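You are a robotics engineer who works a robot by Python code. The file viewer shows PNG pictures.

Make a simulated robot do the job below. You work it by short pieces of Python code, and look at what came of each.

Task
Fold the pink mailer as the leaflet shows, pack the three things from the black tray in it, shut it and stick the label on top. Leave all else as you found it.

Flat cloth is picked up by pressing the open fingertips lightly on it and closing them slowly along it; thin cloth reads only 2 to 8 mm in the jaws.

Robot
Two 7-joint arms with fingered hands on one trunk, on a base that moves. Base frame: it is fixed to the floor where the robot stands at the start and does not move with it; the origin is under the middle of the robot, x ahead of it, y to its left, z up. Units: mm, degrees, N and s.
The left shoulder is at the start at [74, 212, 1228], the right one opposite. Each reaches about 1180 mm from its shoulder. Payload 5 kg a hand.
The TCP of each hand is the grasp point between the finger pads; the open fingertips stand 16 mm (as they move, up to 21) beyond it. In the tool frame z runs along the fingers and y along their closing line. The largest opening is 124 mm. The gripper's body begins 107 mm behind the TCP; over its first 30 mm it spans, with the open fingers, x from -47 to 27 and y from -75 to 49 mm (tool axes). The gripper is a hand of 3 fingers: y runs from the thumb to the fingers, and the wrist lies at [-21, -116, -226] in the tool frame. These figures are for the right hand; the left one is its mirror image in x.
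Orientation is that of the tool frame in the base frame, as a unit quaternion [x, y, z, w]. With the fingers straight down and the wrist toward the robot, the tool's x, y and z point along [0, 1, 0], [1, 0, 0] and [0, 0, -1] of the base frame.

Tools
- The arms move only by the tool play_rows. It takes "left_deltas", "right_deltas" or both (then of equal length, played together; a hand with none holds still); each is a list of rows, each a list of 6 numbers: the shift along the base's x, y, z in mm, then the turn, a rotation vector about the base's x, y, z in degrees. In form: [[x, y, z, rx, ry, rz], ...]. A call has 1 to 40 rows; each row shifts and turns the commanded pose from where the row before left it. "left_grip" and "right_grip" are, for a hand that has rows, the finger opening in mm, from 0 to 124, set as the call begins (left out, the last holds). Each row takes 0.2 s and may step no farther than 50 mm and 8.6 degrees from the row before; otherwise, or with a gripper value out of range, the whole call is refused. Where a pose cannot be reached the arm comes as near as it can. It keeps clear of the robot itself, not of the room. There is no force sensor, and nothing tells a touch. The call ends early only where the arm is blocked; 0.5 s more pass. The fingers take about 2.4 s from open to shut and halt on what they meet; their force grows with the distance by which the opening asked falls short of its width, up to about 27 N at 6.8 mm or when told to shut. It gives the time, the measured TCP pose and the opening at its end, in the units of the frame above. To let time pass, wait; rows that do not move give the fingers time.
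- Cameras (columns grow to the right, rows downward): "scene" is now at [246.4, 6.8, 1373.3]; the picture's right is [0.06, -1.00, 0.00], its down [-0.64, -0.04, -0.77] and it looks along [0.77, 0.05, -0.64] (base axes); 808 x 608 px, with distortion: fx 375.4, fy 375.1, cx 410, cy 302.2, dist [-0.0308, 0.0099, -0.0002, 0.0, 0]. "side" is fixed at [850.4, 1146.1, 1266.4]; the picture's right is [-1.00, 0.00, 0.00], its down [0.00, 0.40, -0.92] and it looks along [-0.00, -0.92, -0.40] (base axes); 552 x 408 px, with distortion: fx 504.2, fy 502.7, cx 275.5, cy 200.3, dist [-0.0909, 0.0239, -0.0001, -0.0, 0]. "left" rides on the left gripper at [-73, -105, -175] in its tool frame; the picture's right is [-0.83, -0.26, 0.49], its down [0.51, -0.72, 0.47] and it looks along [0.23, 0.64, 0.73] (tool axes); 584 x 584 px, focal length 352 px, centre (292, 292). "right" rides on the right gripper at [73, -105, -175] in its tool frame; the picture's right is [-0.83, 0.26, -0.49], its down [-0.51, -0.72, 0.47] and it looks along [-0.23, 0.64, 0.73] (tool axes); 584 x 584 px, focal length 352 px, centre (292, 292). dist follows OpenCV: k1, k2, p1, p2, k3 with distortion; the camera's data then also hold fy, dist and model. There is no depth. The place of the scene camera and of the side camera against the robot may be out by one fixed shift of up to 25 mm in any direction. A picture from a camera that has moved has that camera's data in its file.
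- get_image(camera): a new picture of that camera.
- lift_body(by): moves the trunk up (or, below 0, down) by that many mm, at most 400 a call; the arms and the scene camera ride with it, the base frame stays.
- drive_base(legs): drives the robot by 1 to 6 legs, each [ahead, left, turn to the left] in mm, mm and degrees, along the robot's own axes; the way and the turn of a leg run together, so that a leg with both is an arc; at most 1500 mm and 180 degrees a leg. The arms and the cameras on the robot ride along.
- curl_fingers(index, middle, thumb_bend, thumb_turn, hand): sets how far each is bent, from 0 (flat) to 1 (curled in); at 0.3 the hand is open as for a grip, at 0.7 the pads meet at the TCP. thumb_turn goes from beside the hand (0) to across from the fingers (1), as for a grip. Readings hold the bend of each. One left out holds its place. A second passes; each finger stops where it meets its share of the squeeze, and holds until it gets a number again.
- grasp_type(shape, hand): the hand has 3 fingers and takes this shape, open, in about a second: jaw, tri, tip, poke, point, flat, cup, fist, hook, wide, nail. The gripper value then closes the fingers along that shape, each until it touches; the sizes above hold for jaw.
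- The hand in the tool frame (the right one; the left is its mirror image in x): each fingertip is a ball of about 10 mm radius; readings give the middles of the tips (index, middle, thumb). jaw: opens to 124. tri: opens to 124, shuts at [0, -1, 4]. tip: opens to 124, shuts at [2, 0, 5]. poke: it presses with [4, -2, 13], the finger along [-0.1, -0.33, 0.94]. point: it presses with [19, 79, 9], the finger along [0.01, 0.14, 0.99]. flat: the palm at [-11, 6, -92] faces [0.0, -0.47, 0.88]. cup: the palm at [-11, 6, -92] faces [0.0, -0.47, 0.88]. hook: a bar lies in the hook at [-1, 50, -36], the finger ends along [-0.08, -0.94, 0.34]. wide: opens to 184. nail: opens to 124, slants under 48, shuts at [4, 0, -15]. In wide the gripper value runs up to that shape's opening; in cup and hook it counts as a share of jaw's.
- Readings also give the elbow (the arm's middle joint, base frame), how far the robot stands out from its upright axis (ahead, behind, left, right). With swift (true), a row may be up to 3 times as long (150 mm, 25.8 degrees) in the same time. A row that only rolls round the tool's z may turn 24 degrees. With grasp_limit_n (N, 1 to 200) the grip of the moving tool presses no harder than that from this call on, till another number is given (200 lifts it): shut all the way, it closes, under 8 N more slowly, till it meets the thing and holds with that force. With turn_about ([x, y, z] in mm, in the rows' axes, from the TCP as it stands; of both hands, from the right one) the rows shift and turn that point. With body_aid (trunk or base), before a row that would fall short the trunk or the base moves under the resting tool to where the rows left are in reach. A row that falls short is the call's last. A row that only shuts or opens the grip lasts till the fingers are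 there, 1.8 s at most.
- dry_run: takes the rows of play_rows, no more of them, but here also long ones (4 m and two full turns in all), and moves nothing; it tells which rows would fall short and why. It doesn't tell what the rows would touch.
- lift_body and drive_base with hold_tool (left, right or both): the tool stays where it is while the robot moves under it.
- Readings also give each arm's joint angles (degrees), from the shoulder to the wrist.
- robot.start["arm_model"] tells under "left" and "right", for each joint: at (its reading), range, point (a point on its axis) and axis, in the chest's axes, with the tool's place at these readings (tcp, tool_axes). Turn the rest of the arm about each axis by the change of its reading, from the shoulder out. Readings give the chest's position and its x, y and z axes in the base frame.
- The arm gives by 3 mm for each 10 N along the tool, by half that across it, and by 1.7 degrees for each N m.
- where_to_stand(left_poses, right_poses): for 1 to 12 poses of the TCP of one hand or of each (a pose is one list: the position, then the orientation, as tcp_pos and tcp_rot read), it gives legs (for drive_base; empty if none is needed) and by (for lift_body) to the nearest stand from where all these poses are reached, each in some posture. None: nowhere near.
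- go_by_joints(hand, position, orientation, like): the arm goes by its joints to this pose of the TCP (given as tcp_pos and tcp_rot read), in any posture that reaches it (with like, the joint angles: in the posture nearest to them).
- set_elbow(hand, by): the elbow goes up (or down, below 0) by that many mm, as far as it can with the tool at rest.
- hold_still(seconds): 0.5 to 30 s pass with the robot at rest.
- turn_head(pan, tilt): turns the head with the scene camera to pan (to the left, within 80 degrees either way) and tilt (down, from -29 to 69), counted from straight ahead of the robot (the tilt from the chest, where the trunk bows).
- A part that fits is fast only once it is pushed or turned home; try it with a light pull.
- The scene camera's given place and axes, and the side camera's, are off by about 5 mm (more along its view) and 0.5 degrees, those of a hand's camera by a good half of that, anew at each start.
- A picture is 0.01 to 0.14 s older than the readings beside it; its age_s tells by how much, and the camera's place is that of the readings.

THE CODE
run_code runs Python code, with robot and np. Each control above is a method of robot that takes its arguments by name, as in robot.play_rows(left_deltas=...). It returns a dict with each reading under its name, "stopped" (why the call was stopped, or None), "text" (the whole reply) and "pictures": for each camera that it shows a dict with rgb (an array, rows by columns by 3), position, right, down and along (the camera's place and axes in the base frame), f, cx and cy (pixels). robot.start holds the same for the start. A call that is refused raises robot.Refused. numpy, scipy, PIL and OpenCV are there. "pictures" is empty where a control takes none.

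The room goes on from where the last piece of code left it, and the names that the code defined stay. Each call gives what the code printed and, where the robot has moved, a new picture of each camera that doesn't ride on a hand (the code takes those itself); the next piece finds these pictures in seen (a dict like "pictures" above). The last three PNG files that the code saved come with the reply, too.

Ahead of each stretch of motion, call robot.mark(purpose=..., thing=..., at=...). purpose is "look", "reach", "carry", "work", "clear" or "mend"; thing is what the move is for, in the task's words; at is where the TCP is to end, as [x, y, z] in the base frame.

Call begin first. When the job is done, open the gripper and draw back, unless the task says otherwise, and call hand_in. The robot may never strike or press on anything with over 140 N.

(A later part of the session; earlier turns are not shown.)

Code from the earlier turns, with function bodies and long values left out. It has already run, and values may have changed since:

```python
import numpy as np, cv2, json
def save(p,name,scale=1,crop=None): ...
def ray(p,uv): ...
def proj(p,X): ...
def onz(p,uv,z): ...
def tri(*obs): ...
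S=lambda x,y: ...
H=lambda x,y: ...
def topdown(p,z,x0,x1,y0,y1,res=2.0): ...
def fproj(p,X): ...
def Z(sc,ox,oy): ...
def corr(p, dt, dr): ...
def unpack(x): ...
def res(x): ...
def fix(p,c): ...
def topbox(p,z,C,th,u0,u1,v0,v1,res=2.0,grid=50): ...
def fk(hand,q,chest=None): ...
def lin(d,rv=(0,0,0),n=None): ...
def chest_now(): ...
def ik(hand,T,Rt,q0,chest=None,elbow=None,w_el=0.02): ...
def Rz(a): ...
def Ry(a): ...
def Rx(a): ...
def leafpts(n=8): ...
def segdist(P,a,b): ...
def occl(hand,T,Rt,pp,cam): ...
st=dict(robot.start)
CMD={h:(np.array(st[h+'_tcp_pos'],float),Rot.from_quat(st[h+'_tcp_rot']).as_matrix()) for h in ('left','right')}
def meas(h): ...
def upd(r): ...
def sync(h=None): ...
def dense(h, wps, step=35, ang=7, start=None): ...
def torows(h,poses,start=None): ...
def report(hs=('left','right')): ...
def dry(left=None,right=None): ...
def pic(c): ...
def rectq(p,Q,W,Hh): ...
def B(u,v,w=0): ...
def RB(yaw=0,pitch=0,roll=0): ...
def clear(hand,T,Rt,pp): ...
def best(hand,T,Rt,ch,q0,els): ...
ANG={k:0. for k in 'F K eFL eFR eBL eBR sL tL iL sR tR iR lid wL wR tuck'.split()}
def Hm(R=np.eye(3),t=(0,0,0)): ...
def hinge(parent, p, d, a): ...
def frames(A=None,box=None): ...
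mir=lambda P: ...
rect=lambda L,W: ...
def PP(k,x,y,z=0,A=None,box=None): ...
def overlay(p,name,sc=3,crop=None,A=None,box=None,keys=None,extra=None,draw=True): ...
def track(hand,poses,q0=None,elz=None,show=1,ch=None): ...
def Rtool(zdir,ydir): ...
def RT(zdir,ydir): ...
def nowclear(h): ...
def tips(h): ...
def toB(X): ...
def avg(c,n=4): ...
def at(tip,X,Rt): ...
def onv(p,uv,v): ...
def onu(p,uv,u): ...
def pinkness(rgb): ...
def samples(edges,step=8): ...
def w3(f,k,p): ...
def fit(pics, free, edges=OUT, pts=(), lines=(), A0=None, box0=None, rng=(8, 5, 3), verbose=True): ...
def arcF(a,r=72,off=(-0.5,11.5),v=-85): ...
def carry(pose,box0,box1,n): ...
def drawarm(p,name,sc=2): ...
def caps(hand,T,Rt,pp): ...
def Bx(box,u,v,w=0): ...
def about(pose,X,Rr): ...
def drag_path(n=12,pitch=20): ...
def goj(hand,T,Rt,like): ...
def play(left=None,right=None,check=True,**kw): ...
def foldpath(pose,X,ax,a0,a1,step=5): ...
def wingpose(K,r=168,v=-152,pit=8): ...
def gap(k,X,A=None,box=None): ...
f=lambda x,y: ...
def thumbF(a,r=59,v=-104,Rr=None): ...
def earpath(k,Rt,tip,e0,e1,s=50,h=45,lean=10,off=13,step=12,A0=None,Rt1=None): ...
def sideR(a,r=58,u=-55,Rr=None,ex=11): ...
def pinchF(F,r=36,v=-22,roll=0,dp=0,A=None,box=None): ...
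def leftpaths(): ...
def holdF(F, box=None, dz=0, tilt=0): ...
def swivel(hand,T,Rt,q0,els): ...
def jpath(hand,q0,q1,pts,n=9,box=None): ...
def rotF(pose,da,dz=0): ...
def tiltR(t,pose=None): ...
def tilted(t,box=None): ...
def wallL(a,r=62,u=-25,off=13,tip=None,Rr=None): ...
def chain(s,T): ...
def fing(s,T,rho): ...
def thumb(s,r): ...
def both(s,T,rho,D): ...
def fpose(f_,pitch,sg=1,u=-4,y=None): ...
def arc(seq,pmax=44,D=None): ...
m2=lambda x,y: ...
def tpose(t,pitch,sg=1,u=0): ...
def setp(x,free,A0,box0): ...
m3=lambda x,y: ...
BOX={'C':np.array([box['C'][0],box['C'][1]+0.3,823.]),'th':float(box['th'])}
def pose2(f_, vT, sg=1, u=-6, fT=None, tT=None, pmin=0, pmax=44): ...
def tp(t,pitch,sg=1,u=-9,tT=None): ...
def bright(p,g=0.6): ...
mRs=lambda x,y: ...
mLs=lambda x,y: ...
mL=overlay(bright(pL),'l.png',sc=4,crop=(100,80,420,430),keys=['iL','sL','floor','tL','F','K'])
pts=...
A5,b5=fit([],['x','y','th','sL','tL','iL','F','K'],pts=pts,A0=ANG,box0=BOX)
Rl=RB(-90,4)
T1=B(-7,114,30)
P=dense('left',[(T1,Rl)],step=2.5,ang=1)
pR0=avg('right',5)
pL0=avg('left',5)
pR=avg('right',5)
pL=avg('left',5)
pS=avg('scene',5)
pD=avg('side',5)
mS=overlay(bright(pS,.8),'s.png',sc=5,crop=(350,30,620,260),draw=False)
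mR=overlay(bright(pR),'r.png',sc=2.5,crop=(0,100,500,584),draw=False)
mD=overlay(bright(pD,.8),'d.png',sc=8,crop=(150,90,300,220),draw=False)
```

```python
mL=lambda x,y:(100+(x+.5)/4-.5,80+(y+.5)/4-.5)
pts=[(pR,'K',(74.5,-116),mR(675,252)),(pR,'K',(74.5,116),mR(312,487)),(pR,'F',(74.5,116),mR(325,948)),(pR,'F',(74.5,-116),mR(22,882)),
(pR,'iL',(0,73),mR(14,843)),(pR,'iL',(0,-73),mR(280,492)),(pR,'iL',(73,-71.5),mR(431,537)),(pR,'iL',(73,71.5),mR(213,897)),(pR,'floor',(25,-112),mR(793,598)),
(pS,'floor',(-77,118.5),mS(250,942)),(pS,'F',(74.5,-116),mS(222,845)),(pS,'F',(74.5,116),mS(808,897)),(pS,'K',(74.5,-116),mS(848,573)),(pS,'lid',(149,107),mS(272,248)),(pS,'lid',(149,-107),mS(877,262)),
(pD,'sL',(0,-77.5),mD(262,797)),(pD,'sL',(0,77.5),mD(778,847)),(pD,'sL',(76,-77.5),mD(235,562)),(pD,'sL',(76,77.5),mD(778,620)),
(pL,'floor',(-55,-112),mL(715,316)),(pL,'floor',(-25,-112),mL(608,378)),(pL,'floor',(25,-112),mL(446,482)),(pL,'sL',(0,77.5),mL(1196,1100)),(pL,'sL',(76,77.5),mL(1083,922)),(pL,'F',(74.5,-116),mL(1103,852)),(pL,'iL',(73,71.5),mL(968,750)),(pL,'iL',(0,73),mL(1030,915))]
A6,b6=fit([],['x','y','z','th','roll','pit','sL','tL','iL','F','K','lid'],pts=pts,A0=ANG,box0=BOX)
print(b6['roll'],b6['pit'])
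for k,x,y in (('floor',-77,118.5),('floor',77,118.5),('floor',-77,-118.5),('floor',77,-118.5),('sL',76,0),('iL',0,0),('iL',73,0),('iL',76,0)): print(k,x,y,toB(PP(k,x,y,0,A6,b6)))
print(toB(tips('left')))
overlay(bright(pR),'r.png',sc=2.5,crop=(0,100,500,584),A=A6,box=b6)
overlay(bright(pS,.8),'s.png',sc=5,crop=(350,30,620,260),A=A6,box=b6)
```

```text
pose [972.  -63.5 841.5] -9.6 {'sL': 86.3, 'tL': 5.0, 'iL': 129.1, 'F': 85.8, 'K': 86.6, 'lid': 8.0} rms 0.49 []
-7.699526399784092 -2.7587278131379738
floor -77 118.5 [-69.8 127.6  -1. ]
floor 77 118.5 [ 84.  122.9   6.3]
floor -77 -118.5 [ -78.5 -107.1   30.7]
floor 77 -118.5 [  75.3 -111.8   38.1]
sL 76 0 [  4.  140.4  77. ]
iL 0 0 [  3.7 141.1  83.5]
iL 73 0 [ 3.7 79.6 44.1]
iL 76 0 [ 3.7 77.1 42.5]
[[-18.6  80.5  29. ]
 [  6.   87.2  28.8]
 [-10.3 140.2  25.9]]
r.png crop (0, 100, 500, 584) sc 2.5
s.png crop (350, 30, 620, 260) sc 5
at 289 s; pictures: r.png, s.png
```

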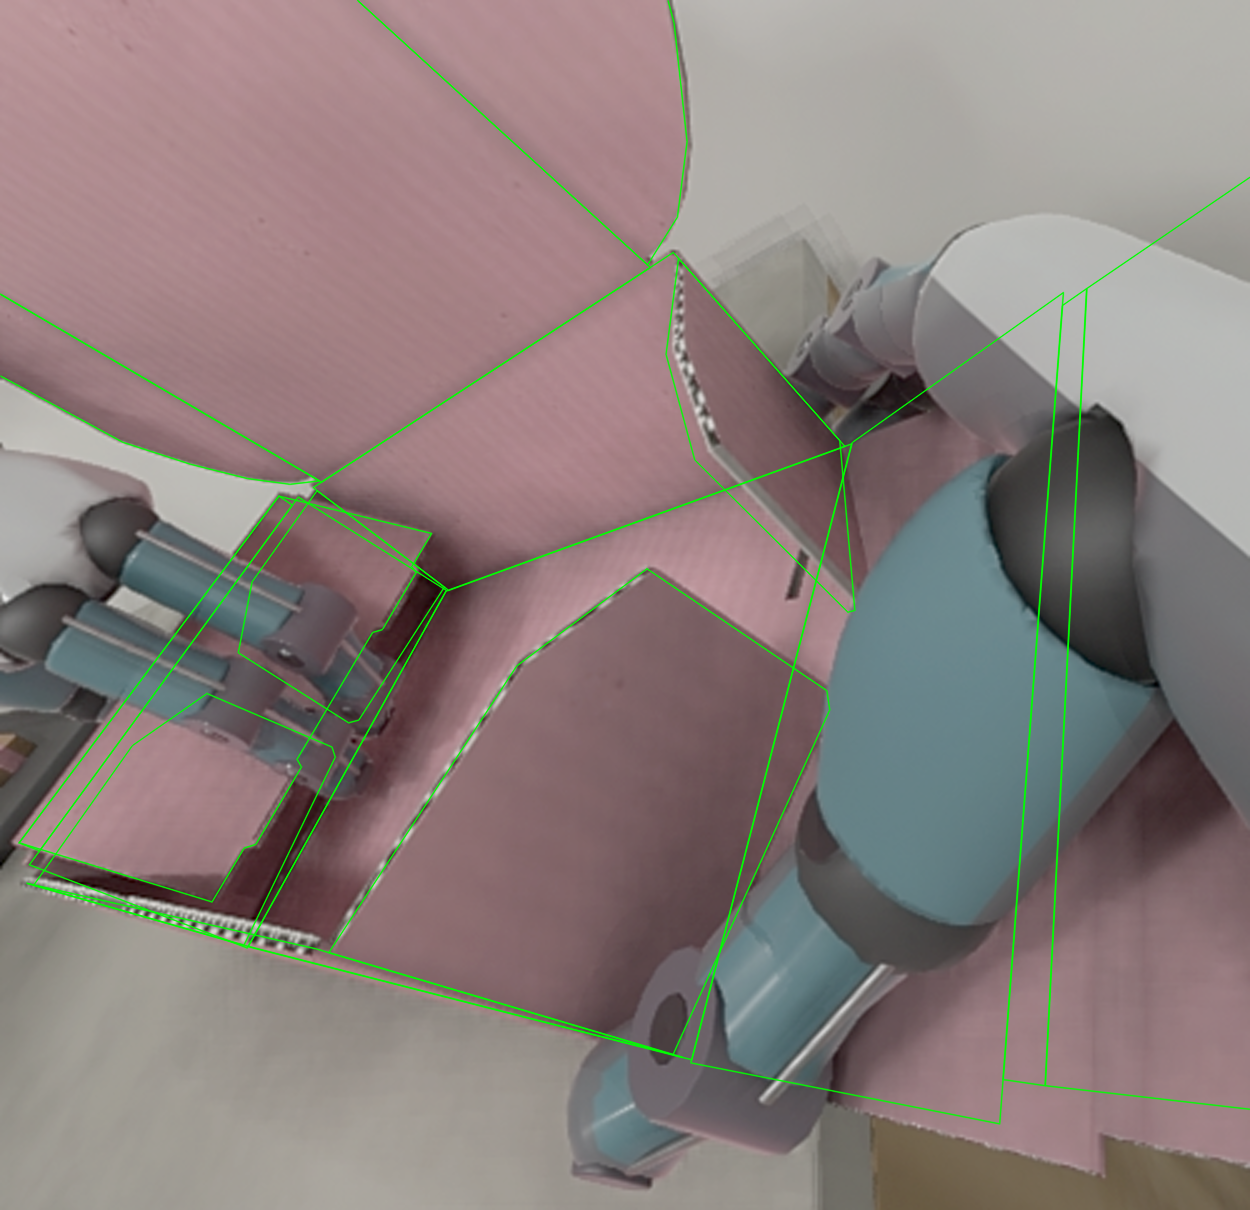

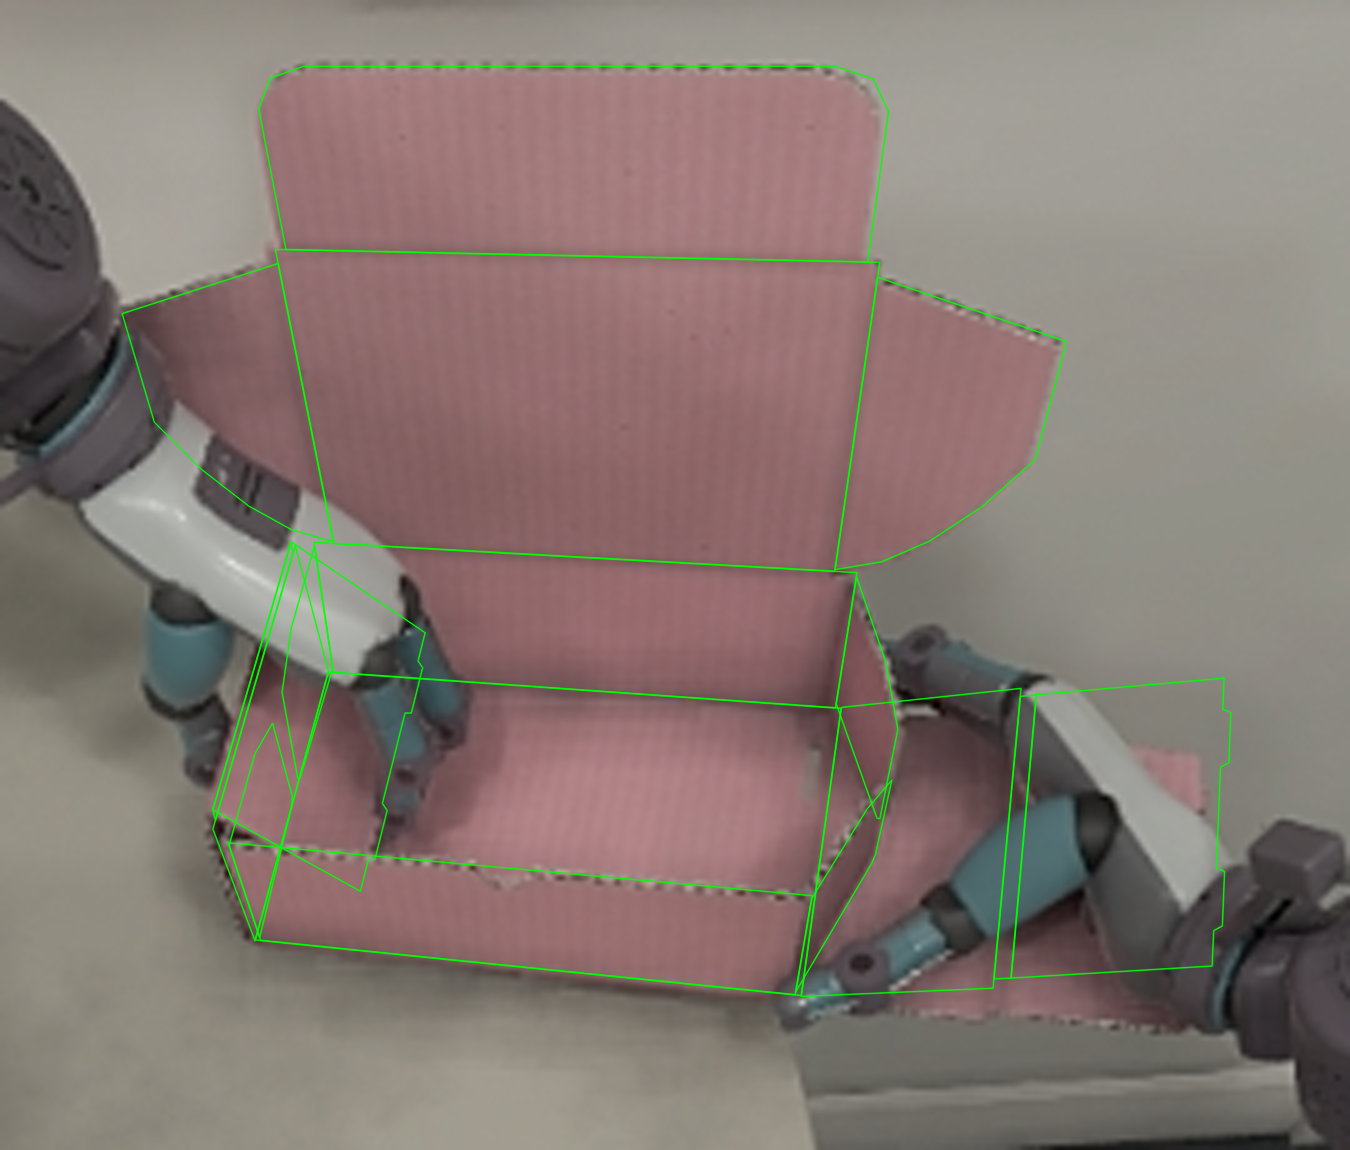

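```python
Tl,Rl_=meas('left')
def ontool(p,uv,x,T=Tl,Rr=Rl_):
    o,d=ray(p,uv); o=(o-T)@Rr; d=d@Rr; return o+d*(x-o[0])/d[0]
print(st['left_fingertips'],st['left_bend'])
m6=lambda x,y:(0+(x+.5)/6-.5,280+(y+.5)/6-.5)
print('index MCP',ontool(pR,m6(95,410),-10),'PIP',ontool(pR,m6(520,686),-21),'DIP',ontool(pR,m6(712,783),-19))
print('middle MCP',ontool(pR,m6(285,205),14),'PIP',ontool(pR,m6(692,495),3),'DIP',ontool(pR,m6(840,630),5))
print('left cam index PIP',ontool(pL,mL(635,685),-21),'DIP',ontool(pL,mL(735,825),-19),'thumb IP',ontool(pL,mL(820,1315),-10))
print(tri((pR,m6(520,686)),(pL,mL(635,685))), (tri((pR,m6(520,686)),(pL,mL(635,685)))[0]-Tl)@Rl_, (tri((pR,m6(712,783)),(pL,mL(735,825)))[0]-Tl)@Rl_)
print('scene: MCP',ontool(pS,mS(378,662),-10),'PIP',ontool(pS,mS(405,775),-21),'thumb base',ontool(pS,mS(180,605),0),'thumb mid',ontool(pS,mS(178,700),0),'thumb IP',ontool(pS,mS(203,772),-10))
for k,x in (('sL',0),('sL',76),('iL',0),('iL',73)): print(k,x,(PP(k,x,0,0,A6,b6)-Tl)@Rl_)
```

```text
[[-8.6, 35.6, 3.6], [16.1, 29.1, 3.4], [0.2, -24.2, 3.2]] [0.54, 0.58, 0.59, 1.0]
index MCP [-10.   17.2 -95.7] PIP [-21.   50.6 -41.3] DIP [-19.   48.9 -12.1]
middle MCP [ 14.   45.9 -98.9] PIP [  3.   71.6 -43.7] DIP [  5.  54. -10.]
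left cam index PIP [-21.   51.8 -41.1] DIP [-19.   43.3 -12.6] thumb IP [-10.  -38.  -17.3]
(array([946.3,  -0.2, 897.9]), [0.0, 0.0]) [-21.1  51.3 -41.5] [-18.2  45.2 -10.6]
scene: MCP [-10.   36.2 -89.5] PIP [-21.   48.3 -39.7] thumb base [   0.   -44.6 -100.2] thumb mid [  0.  -51.6 -48.1] thumb IP [-10.  -42.1 -17.1]
sL 0 [ 17.5 -10.4  27.3]
sL 76 [ 14.5 -21.2 -47.9]
iL 0 [ 14.2 -21.6 -54.3]
iL 73 [ 13.7  37.5 -11.5]
at 289 s; pictures: none, as the robot has not moved
```

```python
H6=frames(A6,b6)['floor']
em=(H6@np.array([0,118.5,0,1.]))[:3]
th1=-8.5; C1=np.array([em[0],em[1],823.])-Rz(th1)@np.array([0,118.5,0]); print(C1)
H1=Hm(Rz(th1),C1); D=H1@np.linalg.inv(H6)
Tm,Rm=meas('left'); Tc,Rc=CMD['left']
Tn=D[:3,:3]@Tc+D[:3,3]; Rn=D[:3,:3]@Rc
BOX.update(C=C1.copy(),th=th1)
print(toB(Tn),toB(np.array(st['left_fingertips'])@Rn.T+Tn))
Rr=RB(0,0,65); T2=B(0,-100,40)
PL=dense('left',[(Tn,Rn)],step=2,ang=1.5); PR=[CMD['right']]*2+dense('right',[(T2,Rr)],step=3,ang=1)
print(len(PL),len(PR))
robot.mark(purpose='mend',thing='mailer, to set it level',at=[float(x) for x in Tn])
r=play(left=PL,right=PR,rg=180)
r=play(right=[PR[-1]]*4,rg=155,grasp_limit_n=10); print(toB(tips('right')),st['right_grip_width'],toB(tips('left')))
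pR=avg('right',5); pL=avg('left',5)
A7=dict(A6); A7.update(F=90,K=88)
mR=overlay(bright(pR),'r.png',sc=2.5,crop=(0,100,500,584),A=A7,keys=['iL','sL','floor','tL','F','K'])
mL=overlay(bright(pL),'l.png',sc=4,crop=(100,80,420,430),A=A7,keys=['iL','sL','floor','tL','F','K'])
```

```text
[974.1 -64.9 823. ]
[-12.4 103.2  26.2] [[-20.   67.6  20.6]
 [  4.5  75.   20.2]
 [-13.2 127.5  24.6]]
6 5
left tcp [975.4  42.9 849.7] err [-1.7  3.9  0.5] [ 0.7 -0.   0.2] grip 36.6 elbow [762.4, 373.0, 1355.2] q [98.3, 20.3, -131.4, 74.3, -32.2, 37.5, 100.6]
right tcp [ 958.7 -163.6  861.2] err [-0.6  0.2 -1.8] [0.  0.3 0.4] grip 179.3 elbow [440.2, -542.2, 1072.8] q [26.1, 49.8, -43.6, 92.1, 114.9, -13.4, 5.7]
right tcp [ 958.3 -163.9  861.5] err [-1.  -0.1 -1.5] [0.  0.2 0.7] grip 166.2 elbow [436.2, -540.9, 1071.0] q [25.9, 49.7, -43.2, 92.0, 115.1, -13.8, 5.2]
[[  87.5 -103.3   48.9]
 [  86.5 -111.    27.1]
 [ -97.8 -114.1   42.9]] 166.2 [[-21.7  75.6  20.4]
 [  2.1  81.1  20.9]
 [-15.2 126.3  25.5]]
r.png crop (0, 100, 500, 584) sc 2.5
l.png crop (100, 80, 420, 430) sc 4
at 292 s; pictures: scene, side, r.png, l.png
```

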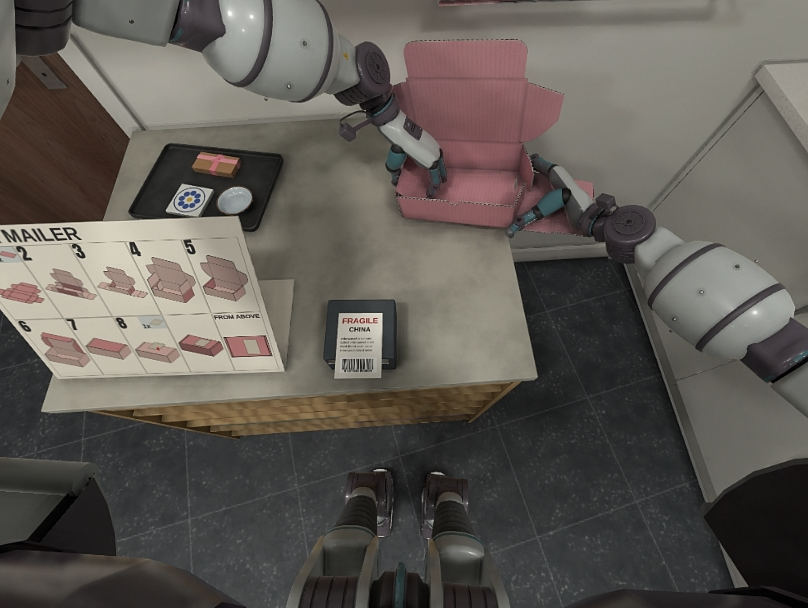

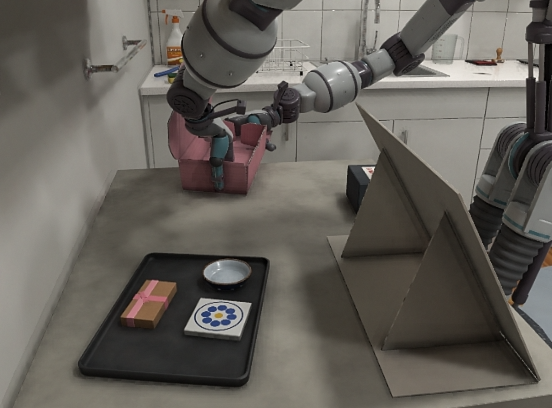

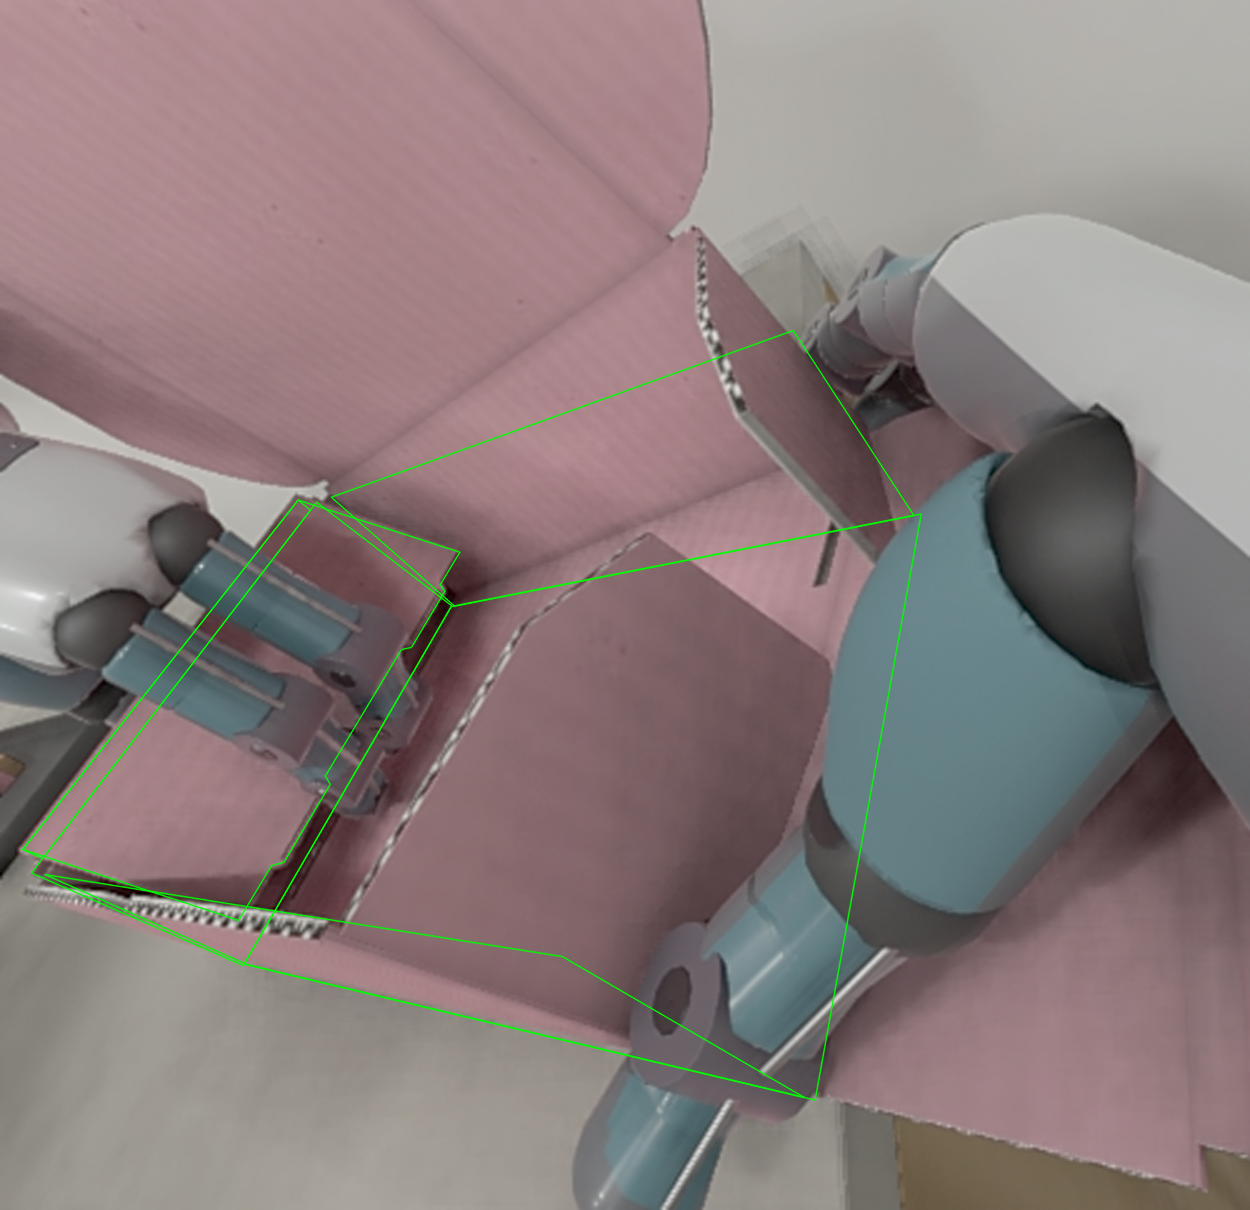

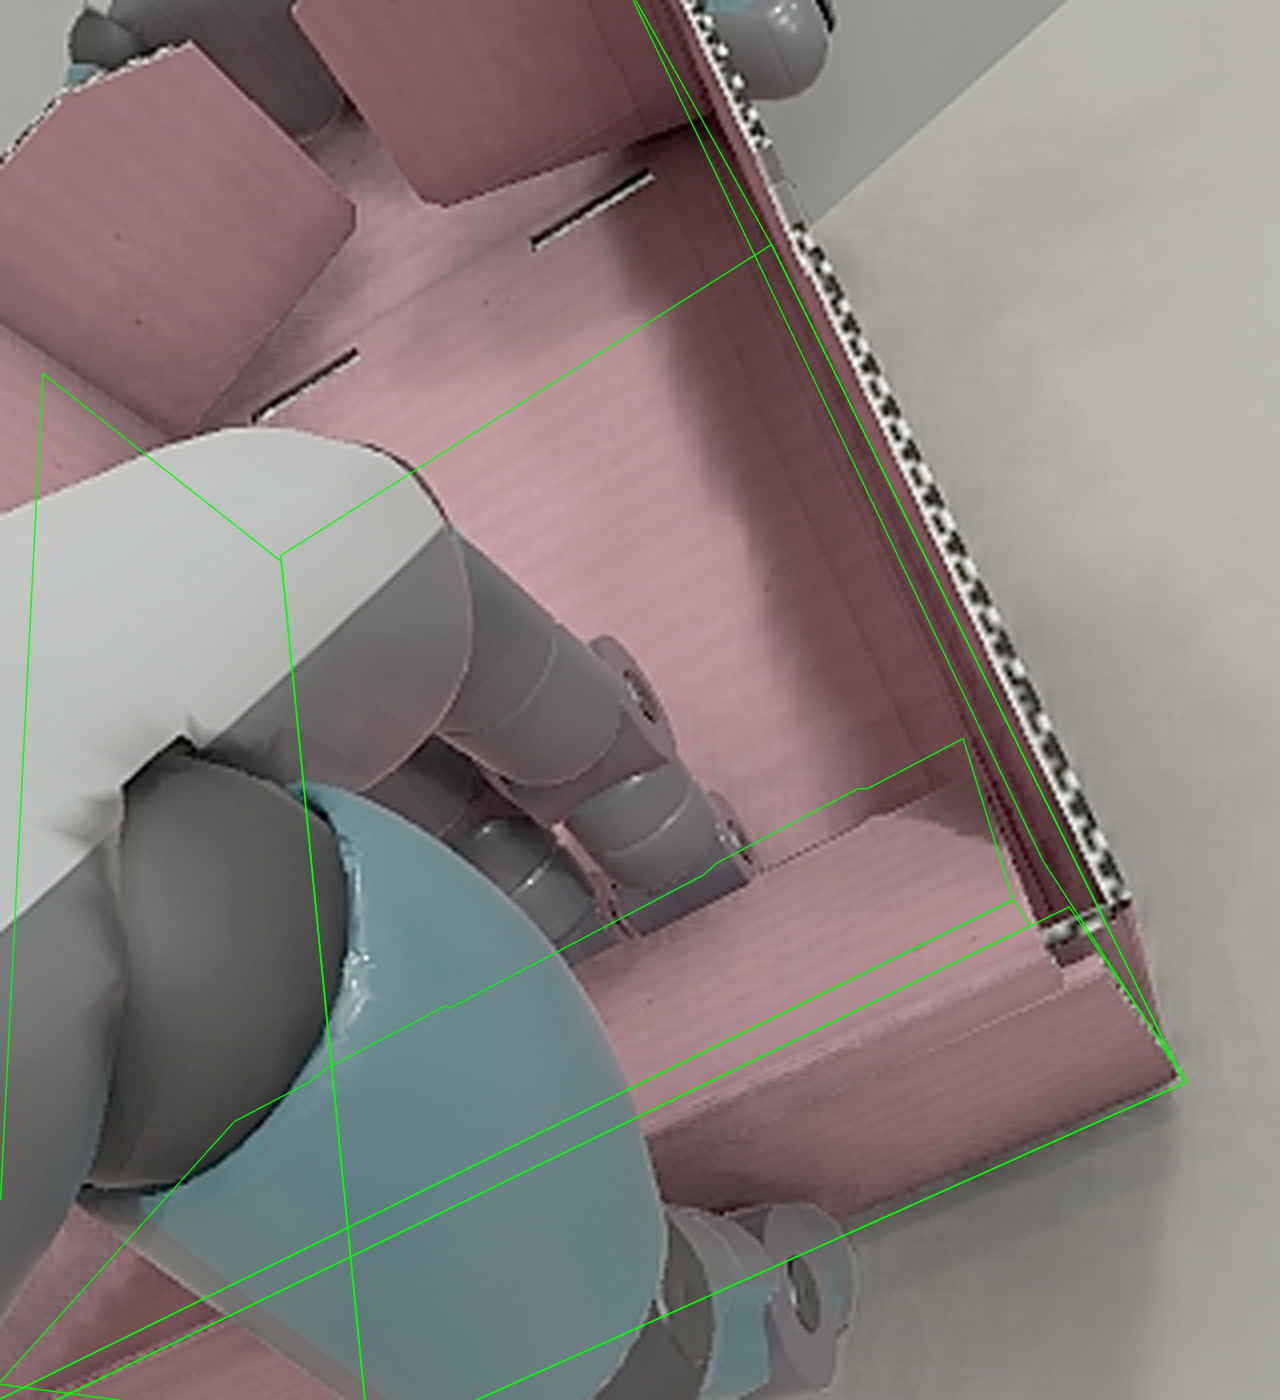

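```python
robot.mark(purpose='mend',thing='left inner wall of the mailer',at=[float(x) for x in CMD['left'][0]])
r=play(right=[CMD['right']],rg=173); 
r=upd(robot.curl_fingers(index=.17,middle=.17,hand='left')); print(st['left_bend'],st['left_fingertips']); report(); print(toB(tips('left')),toB(tips('right')))
pR=avg('right',5); pL=avg('left',5)
mR=overlay(bright(pR),'r.png',sc=2.5,crop=(0,100,500,584),A=A7,keys=['sL','floor','F','K'])
mL=overlay(bright(pL),'l.png',sc=3.5,crop=(100,50,450,430),A=A7,keys=['sL','floor','F','K'])
```

```text
right tcp [ 958.5 -163.9  861.3] err [-0.8 -0.1 -1.7] [0.1 0.1 0.6] grip 175.0 elbow [436.2, -540.9, 1071.0] q [26.0, 49.7, -43.2, 92.0, 115.1, -13.7, 5.3]
[0.26, 0.36, 0.6, 1.0] [[-9.9, 82.8, -3.3], [14.1, 62.6, 5.6], [1.8, -23.5, 2.2]]
left tcp [975.   40.5 852.1] err [-2.1  1.5  2.9] [-0.5 -0.3  0.3] grip 91.0 elbow [759.5, 376.5, 1351.0] q [98.2, 21.1, -130.7, 74.8, -31.9, 37.1, 99.9]
right tcp [ 958.8 -163.2  860.1] err [-0.5  0.6 -2.9] [-0.  -0.2  0.7] grip 172.9 elbow [430.8, -541.8, 1066.4] q [25.3, 49.2, -42.4, 91.8, 115.3, -14.0, 4.3]
[[-21.2  21.2  28. ]
 [  1.6  42.8  19.4]
 [-13.9 128.   28.2]] [[  94.  -107.6   51.5]
 [  95.3 -117.1   27.4]
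 [ -98.8 -113.7   42.1]]
r.png crop (0, 100, 500, 584) sc 2.5
l.png crop (100, 50, 450, 430) sc 3.5
at 294 s; pictures: scene, side, r.png, l.png
```

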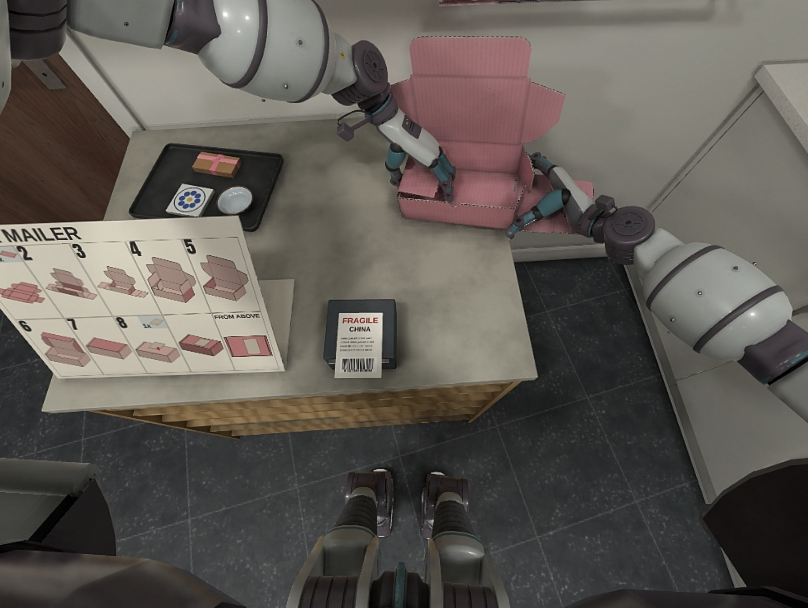

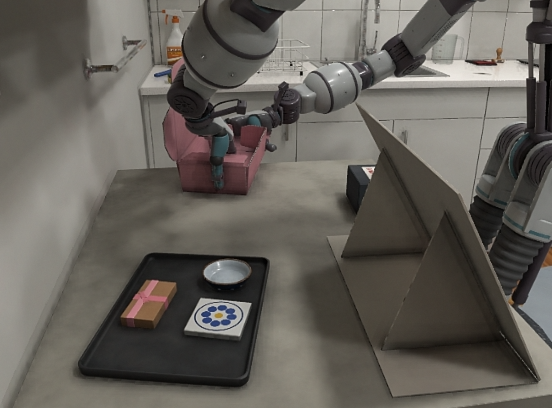

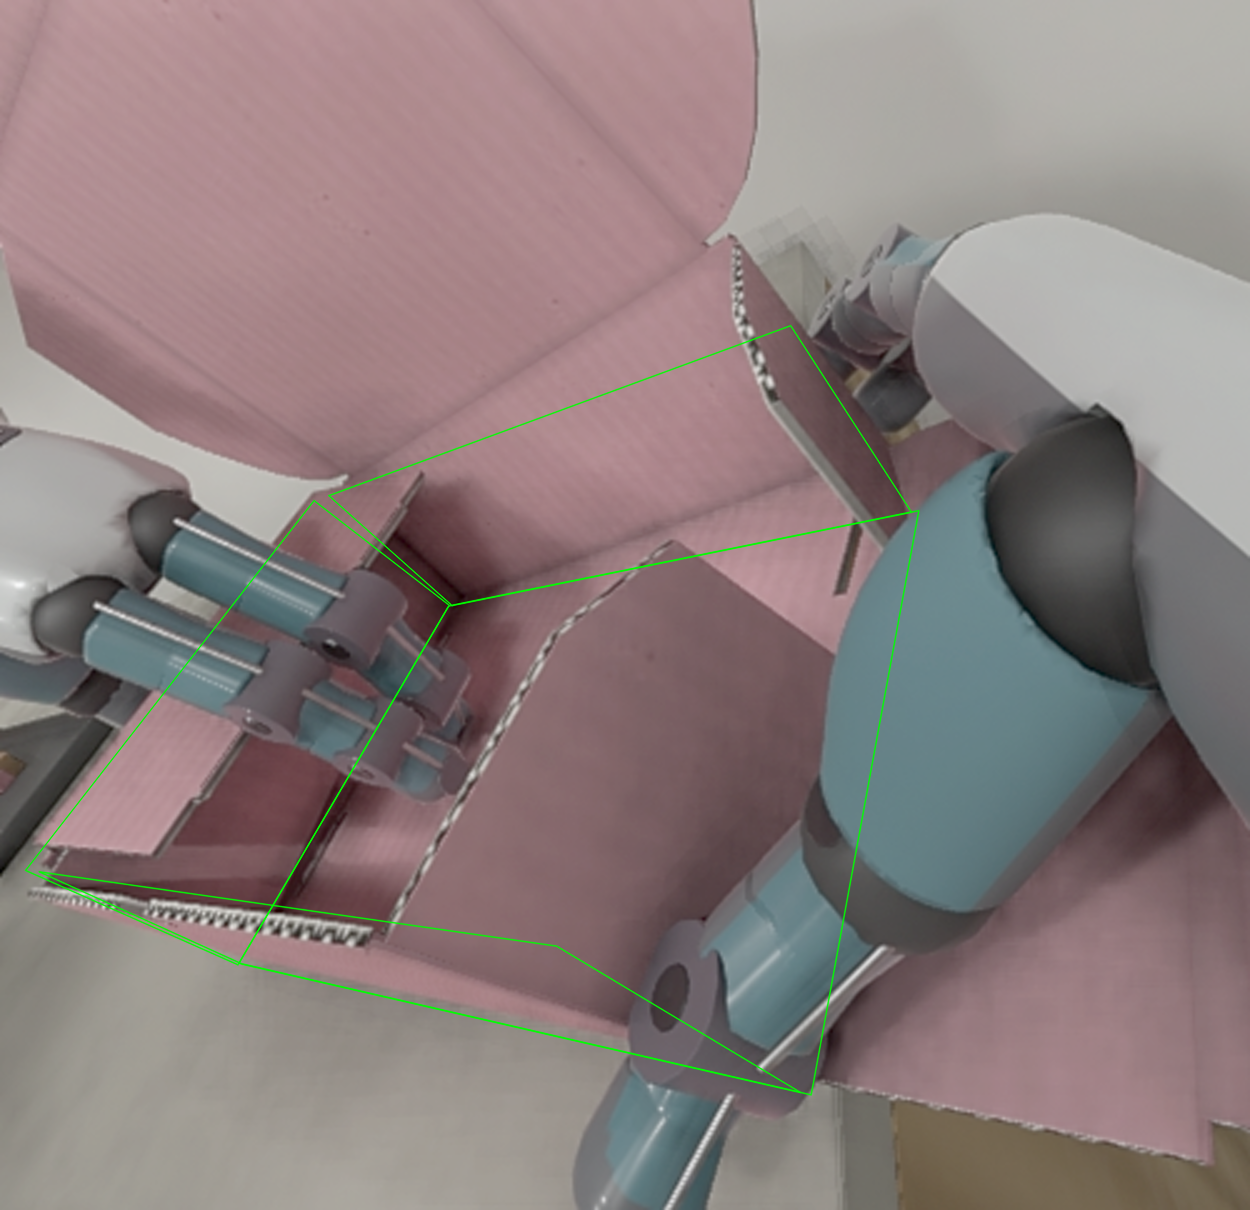

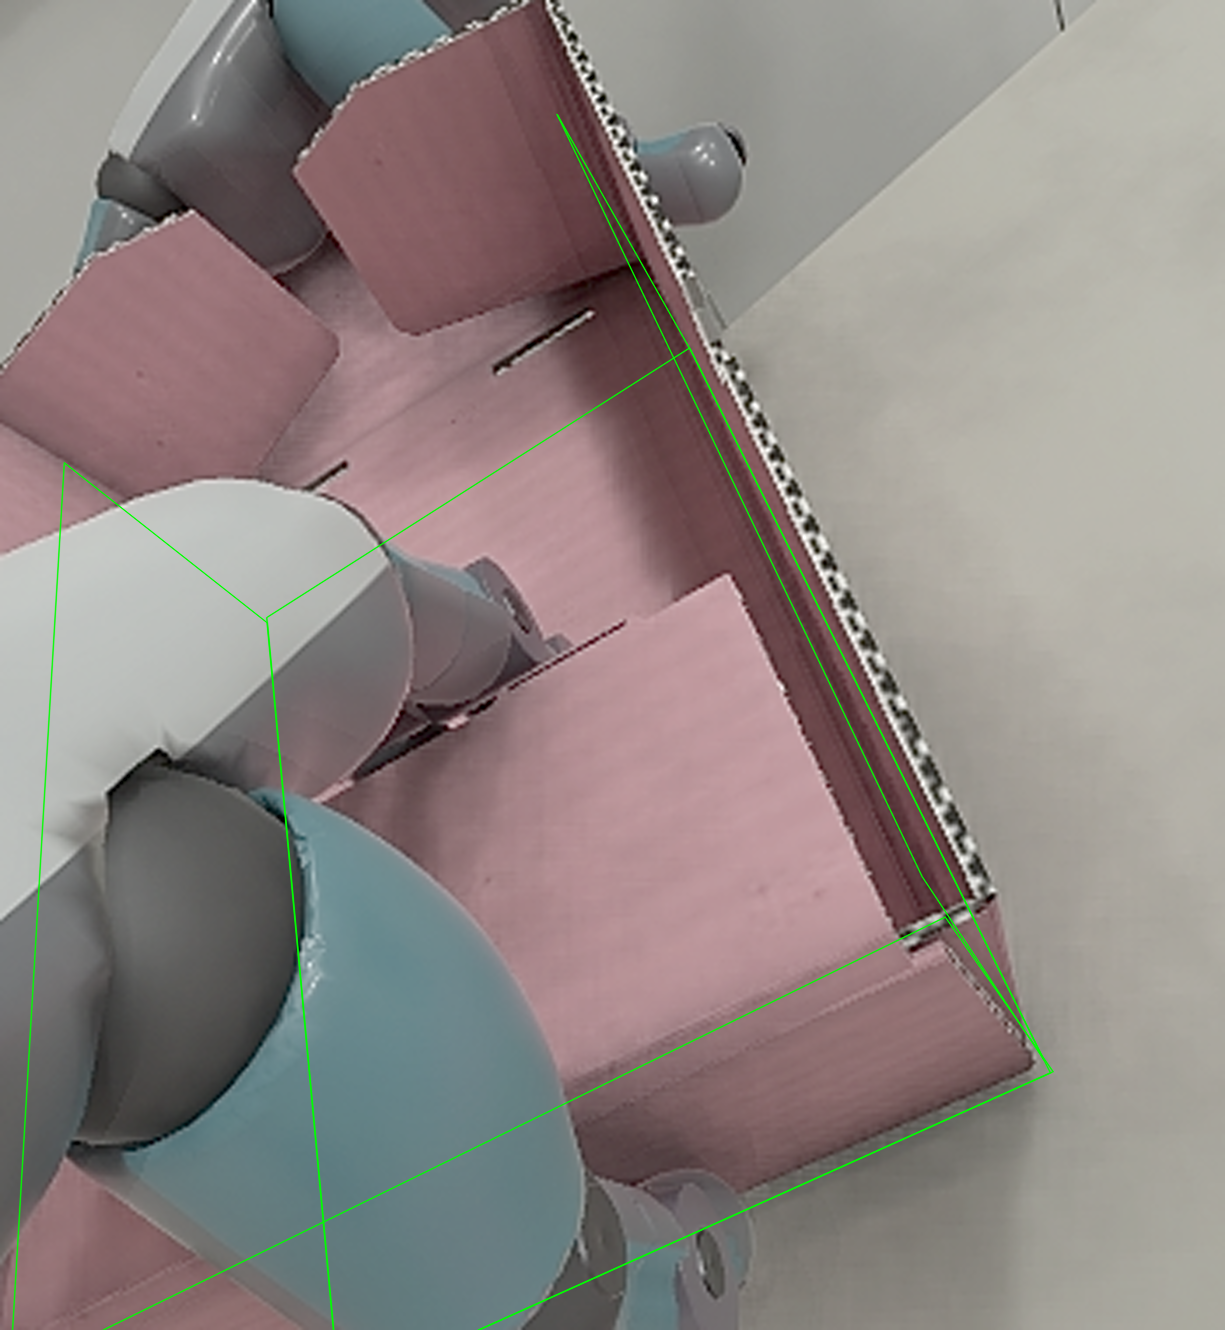

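```python
Tc,Rc=CMD['left']
PL=[CMD['left']]*2+dense('left',[(Tc+[0,0,-8],Rc)],step=2)
PR=dense('right',[(B(0,-107,42),RB(0,0,65))],step=3.5)
robot.mark(purpose='mend',thing='mailer, to set it level',at=[float(x) for x in Tc+[0,0,-8]])
r=play(left=PL,right=PR,rg=184); print(st['left_bend'],toB(tips('left')),toB(tips('right')))
pR=avg('right',5); pL=avg('left',5)
mR=overlay(bright(pR),'r.png',sc=2.5,crop=(0,100,500,584),A=A7,keys=['sL','floor','F','K'])
mL=overlay(bright(pL),'l.png',sc=3.5,crop=(100,50,450,430),A=A7,keys=['sL','floor','F','K'])
```

```text
left tcp [973.2  37.9 843.1] err [-3.9 -1.1  1.9] [-0.1 -0.1  0.2] grip 103.3 elbow [762.6, 374.9, 1348.5] q [97.5, 20.4, -130.8, 74.0, -32.0, 37.1, 99.9]
right tcp [ 959.3 -171.1  863.8] err [ 1.  -0.4 -1.2] [ 0.1 -0.   0.2] grip 183.8 elbow [430.2, -542.5, 1070.7] q [25.2, 49.9, -42.2, 92.1, 115.4, -13.8, 4.9]
[0.17, 0.18, 0.6, 1.0] [[-23.3   5.8  22.7]
 [  3.1   4.2  15.2]
 [-16.8 124.2  19.8]] [[ 101.9 -120.2   56.1]
 [ 103.1 -129.4   33.5]
 [-102.1 -126.7   48.3]]
r.png crop (0, 100, 500, 584) sc 2.5
l.png crop (100, 50, 450, 430) sc 3.5
at 296 s; pictures: scene, side, r.png, l.png
```

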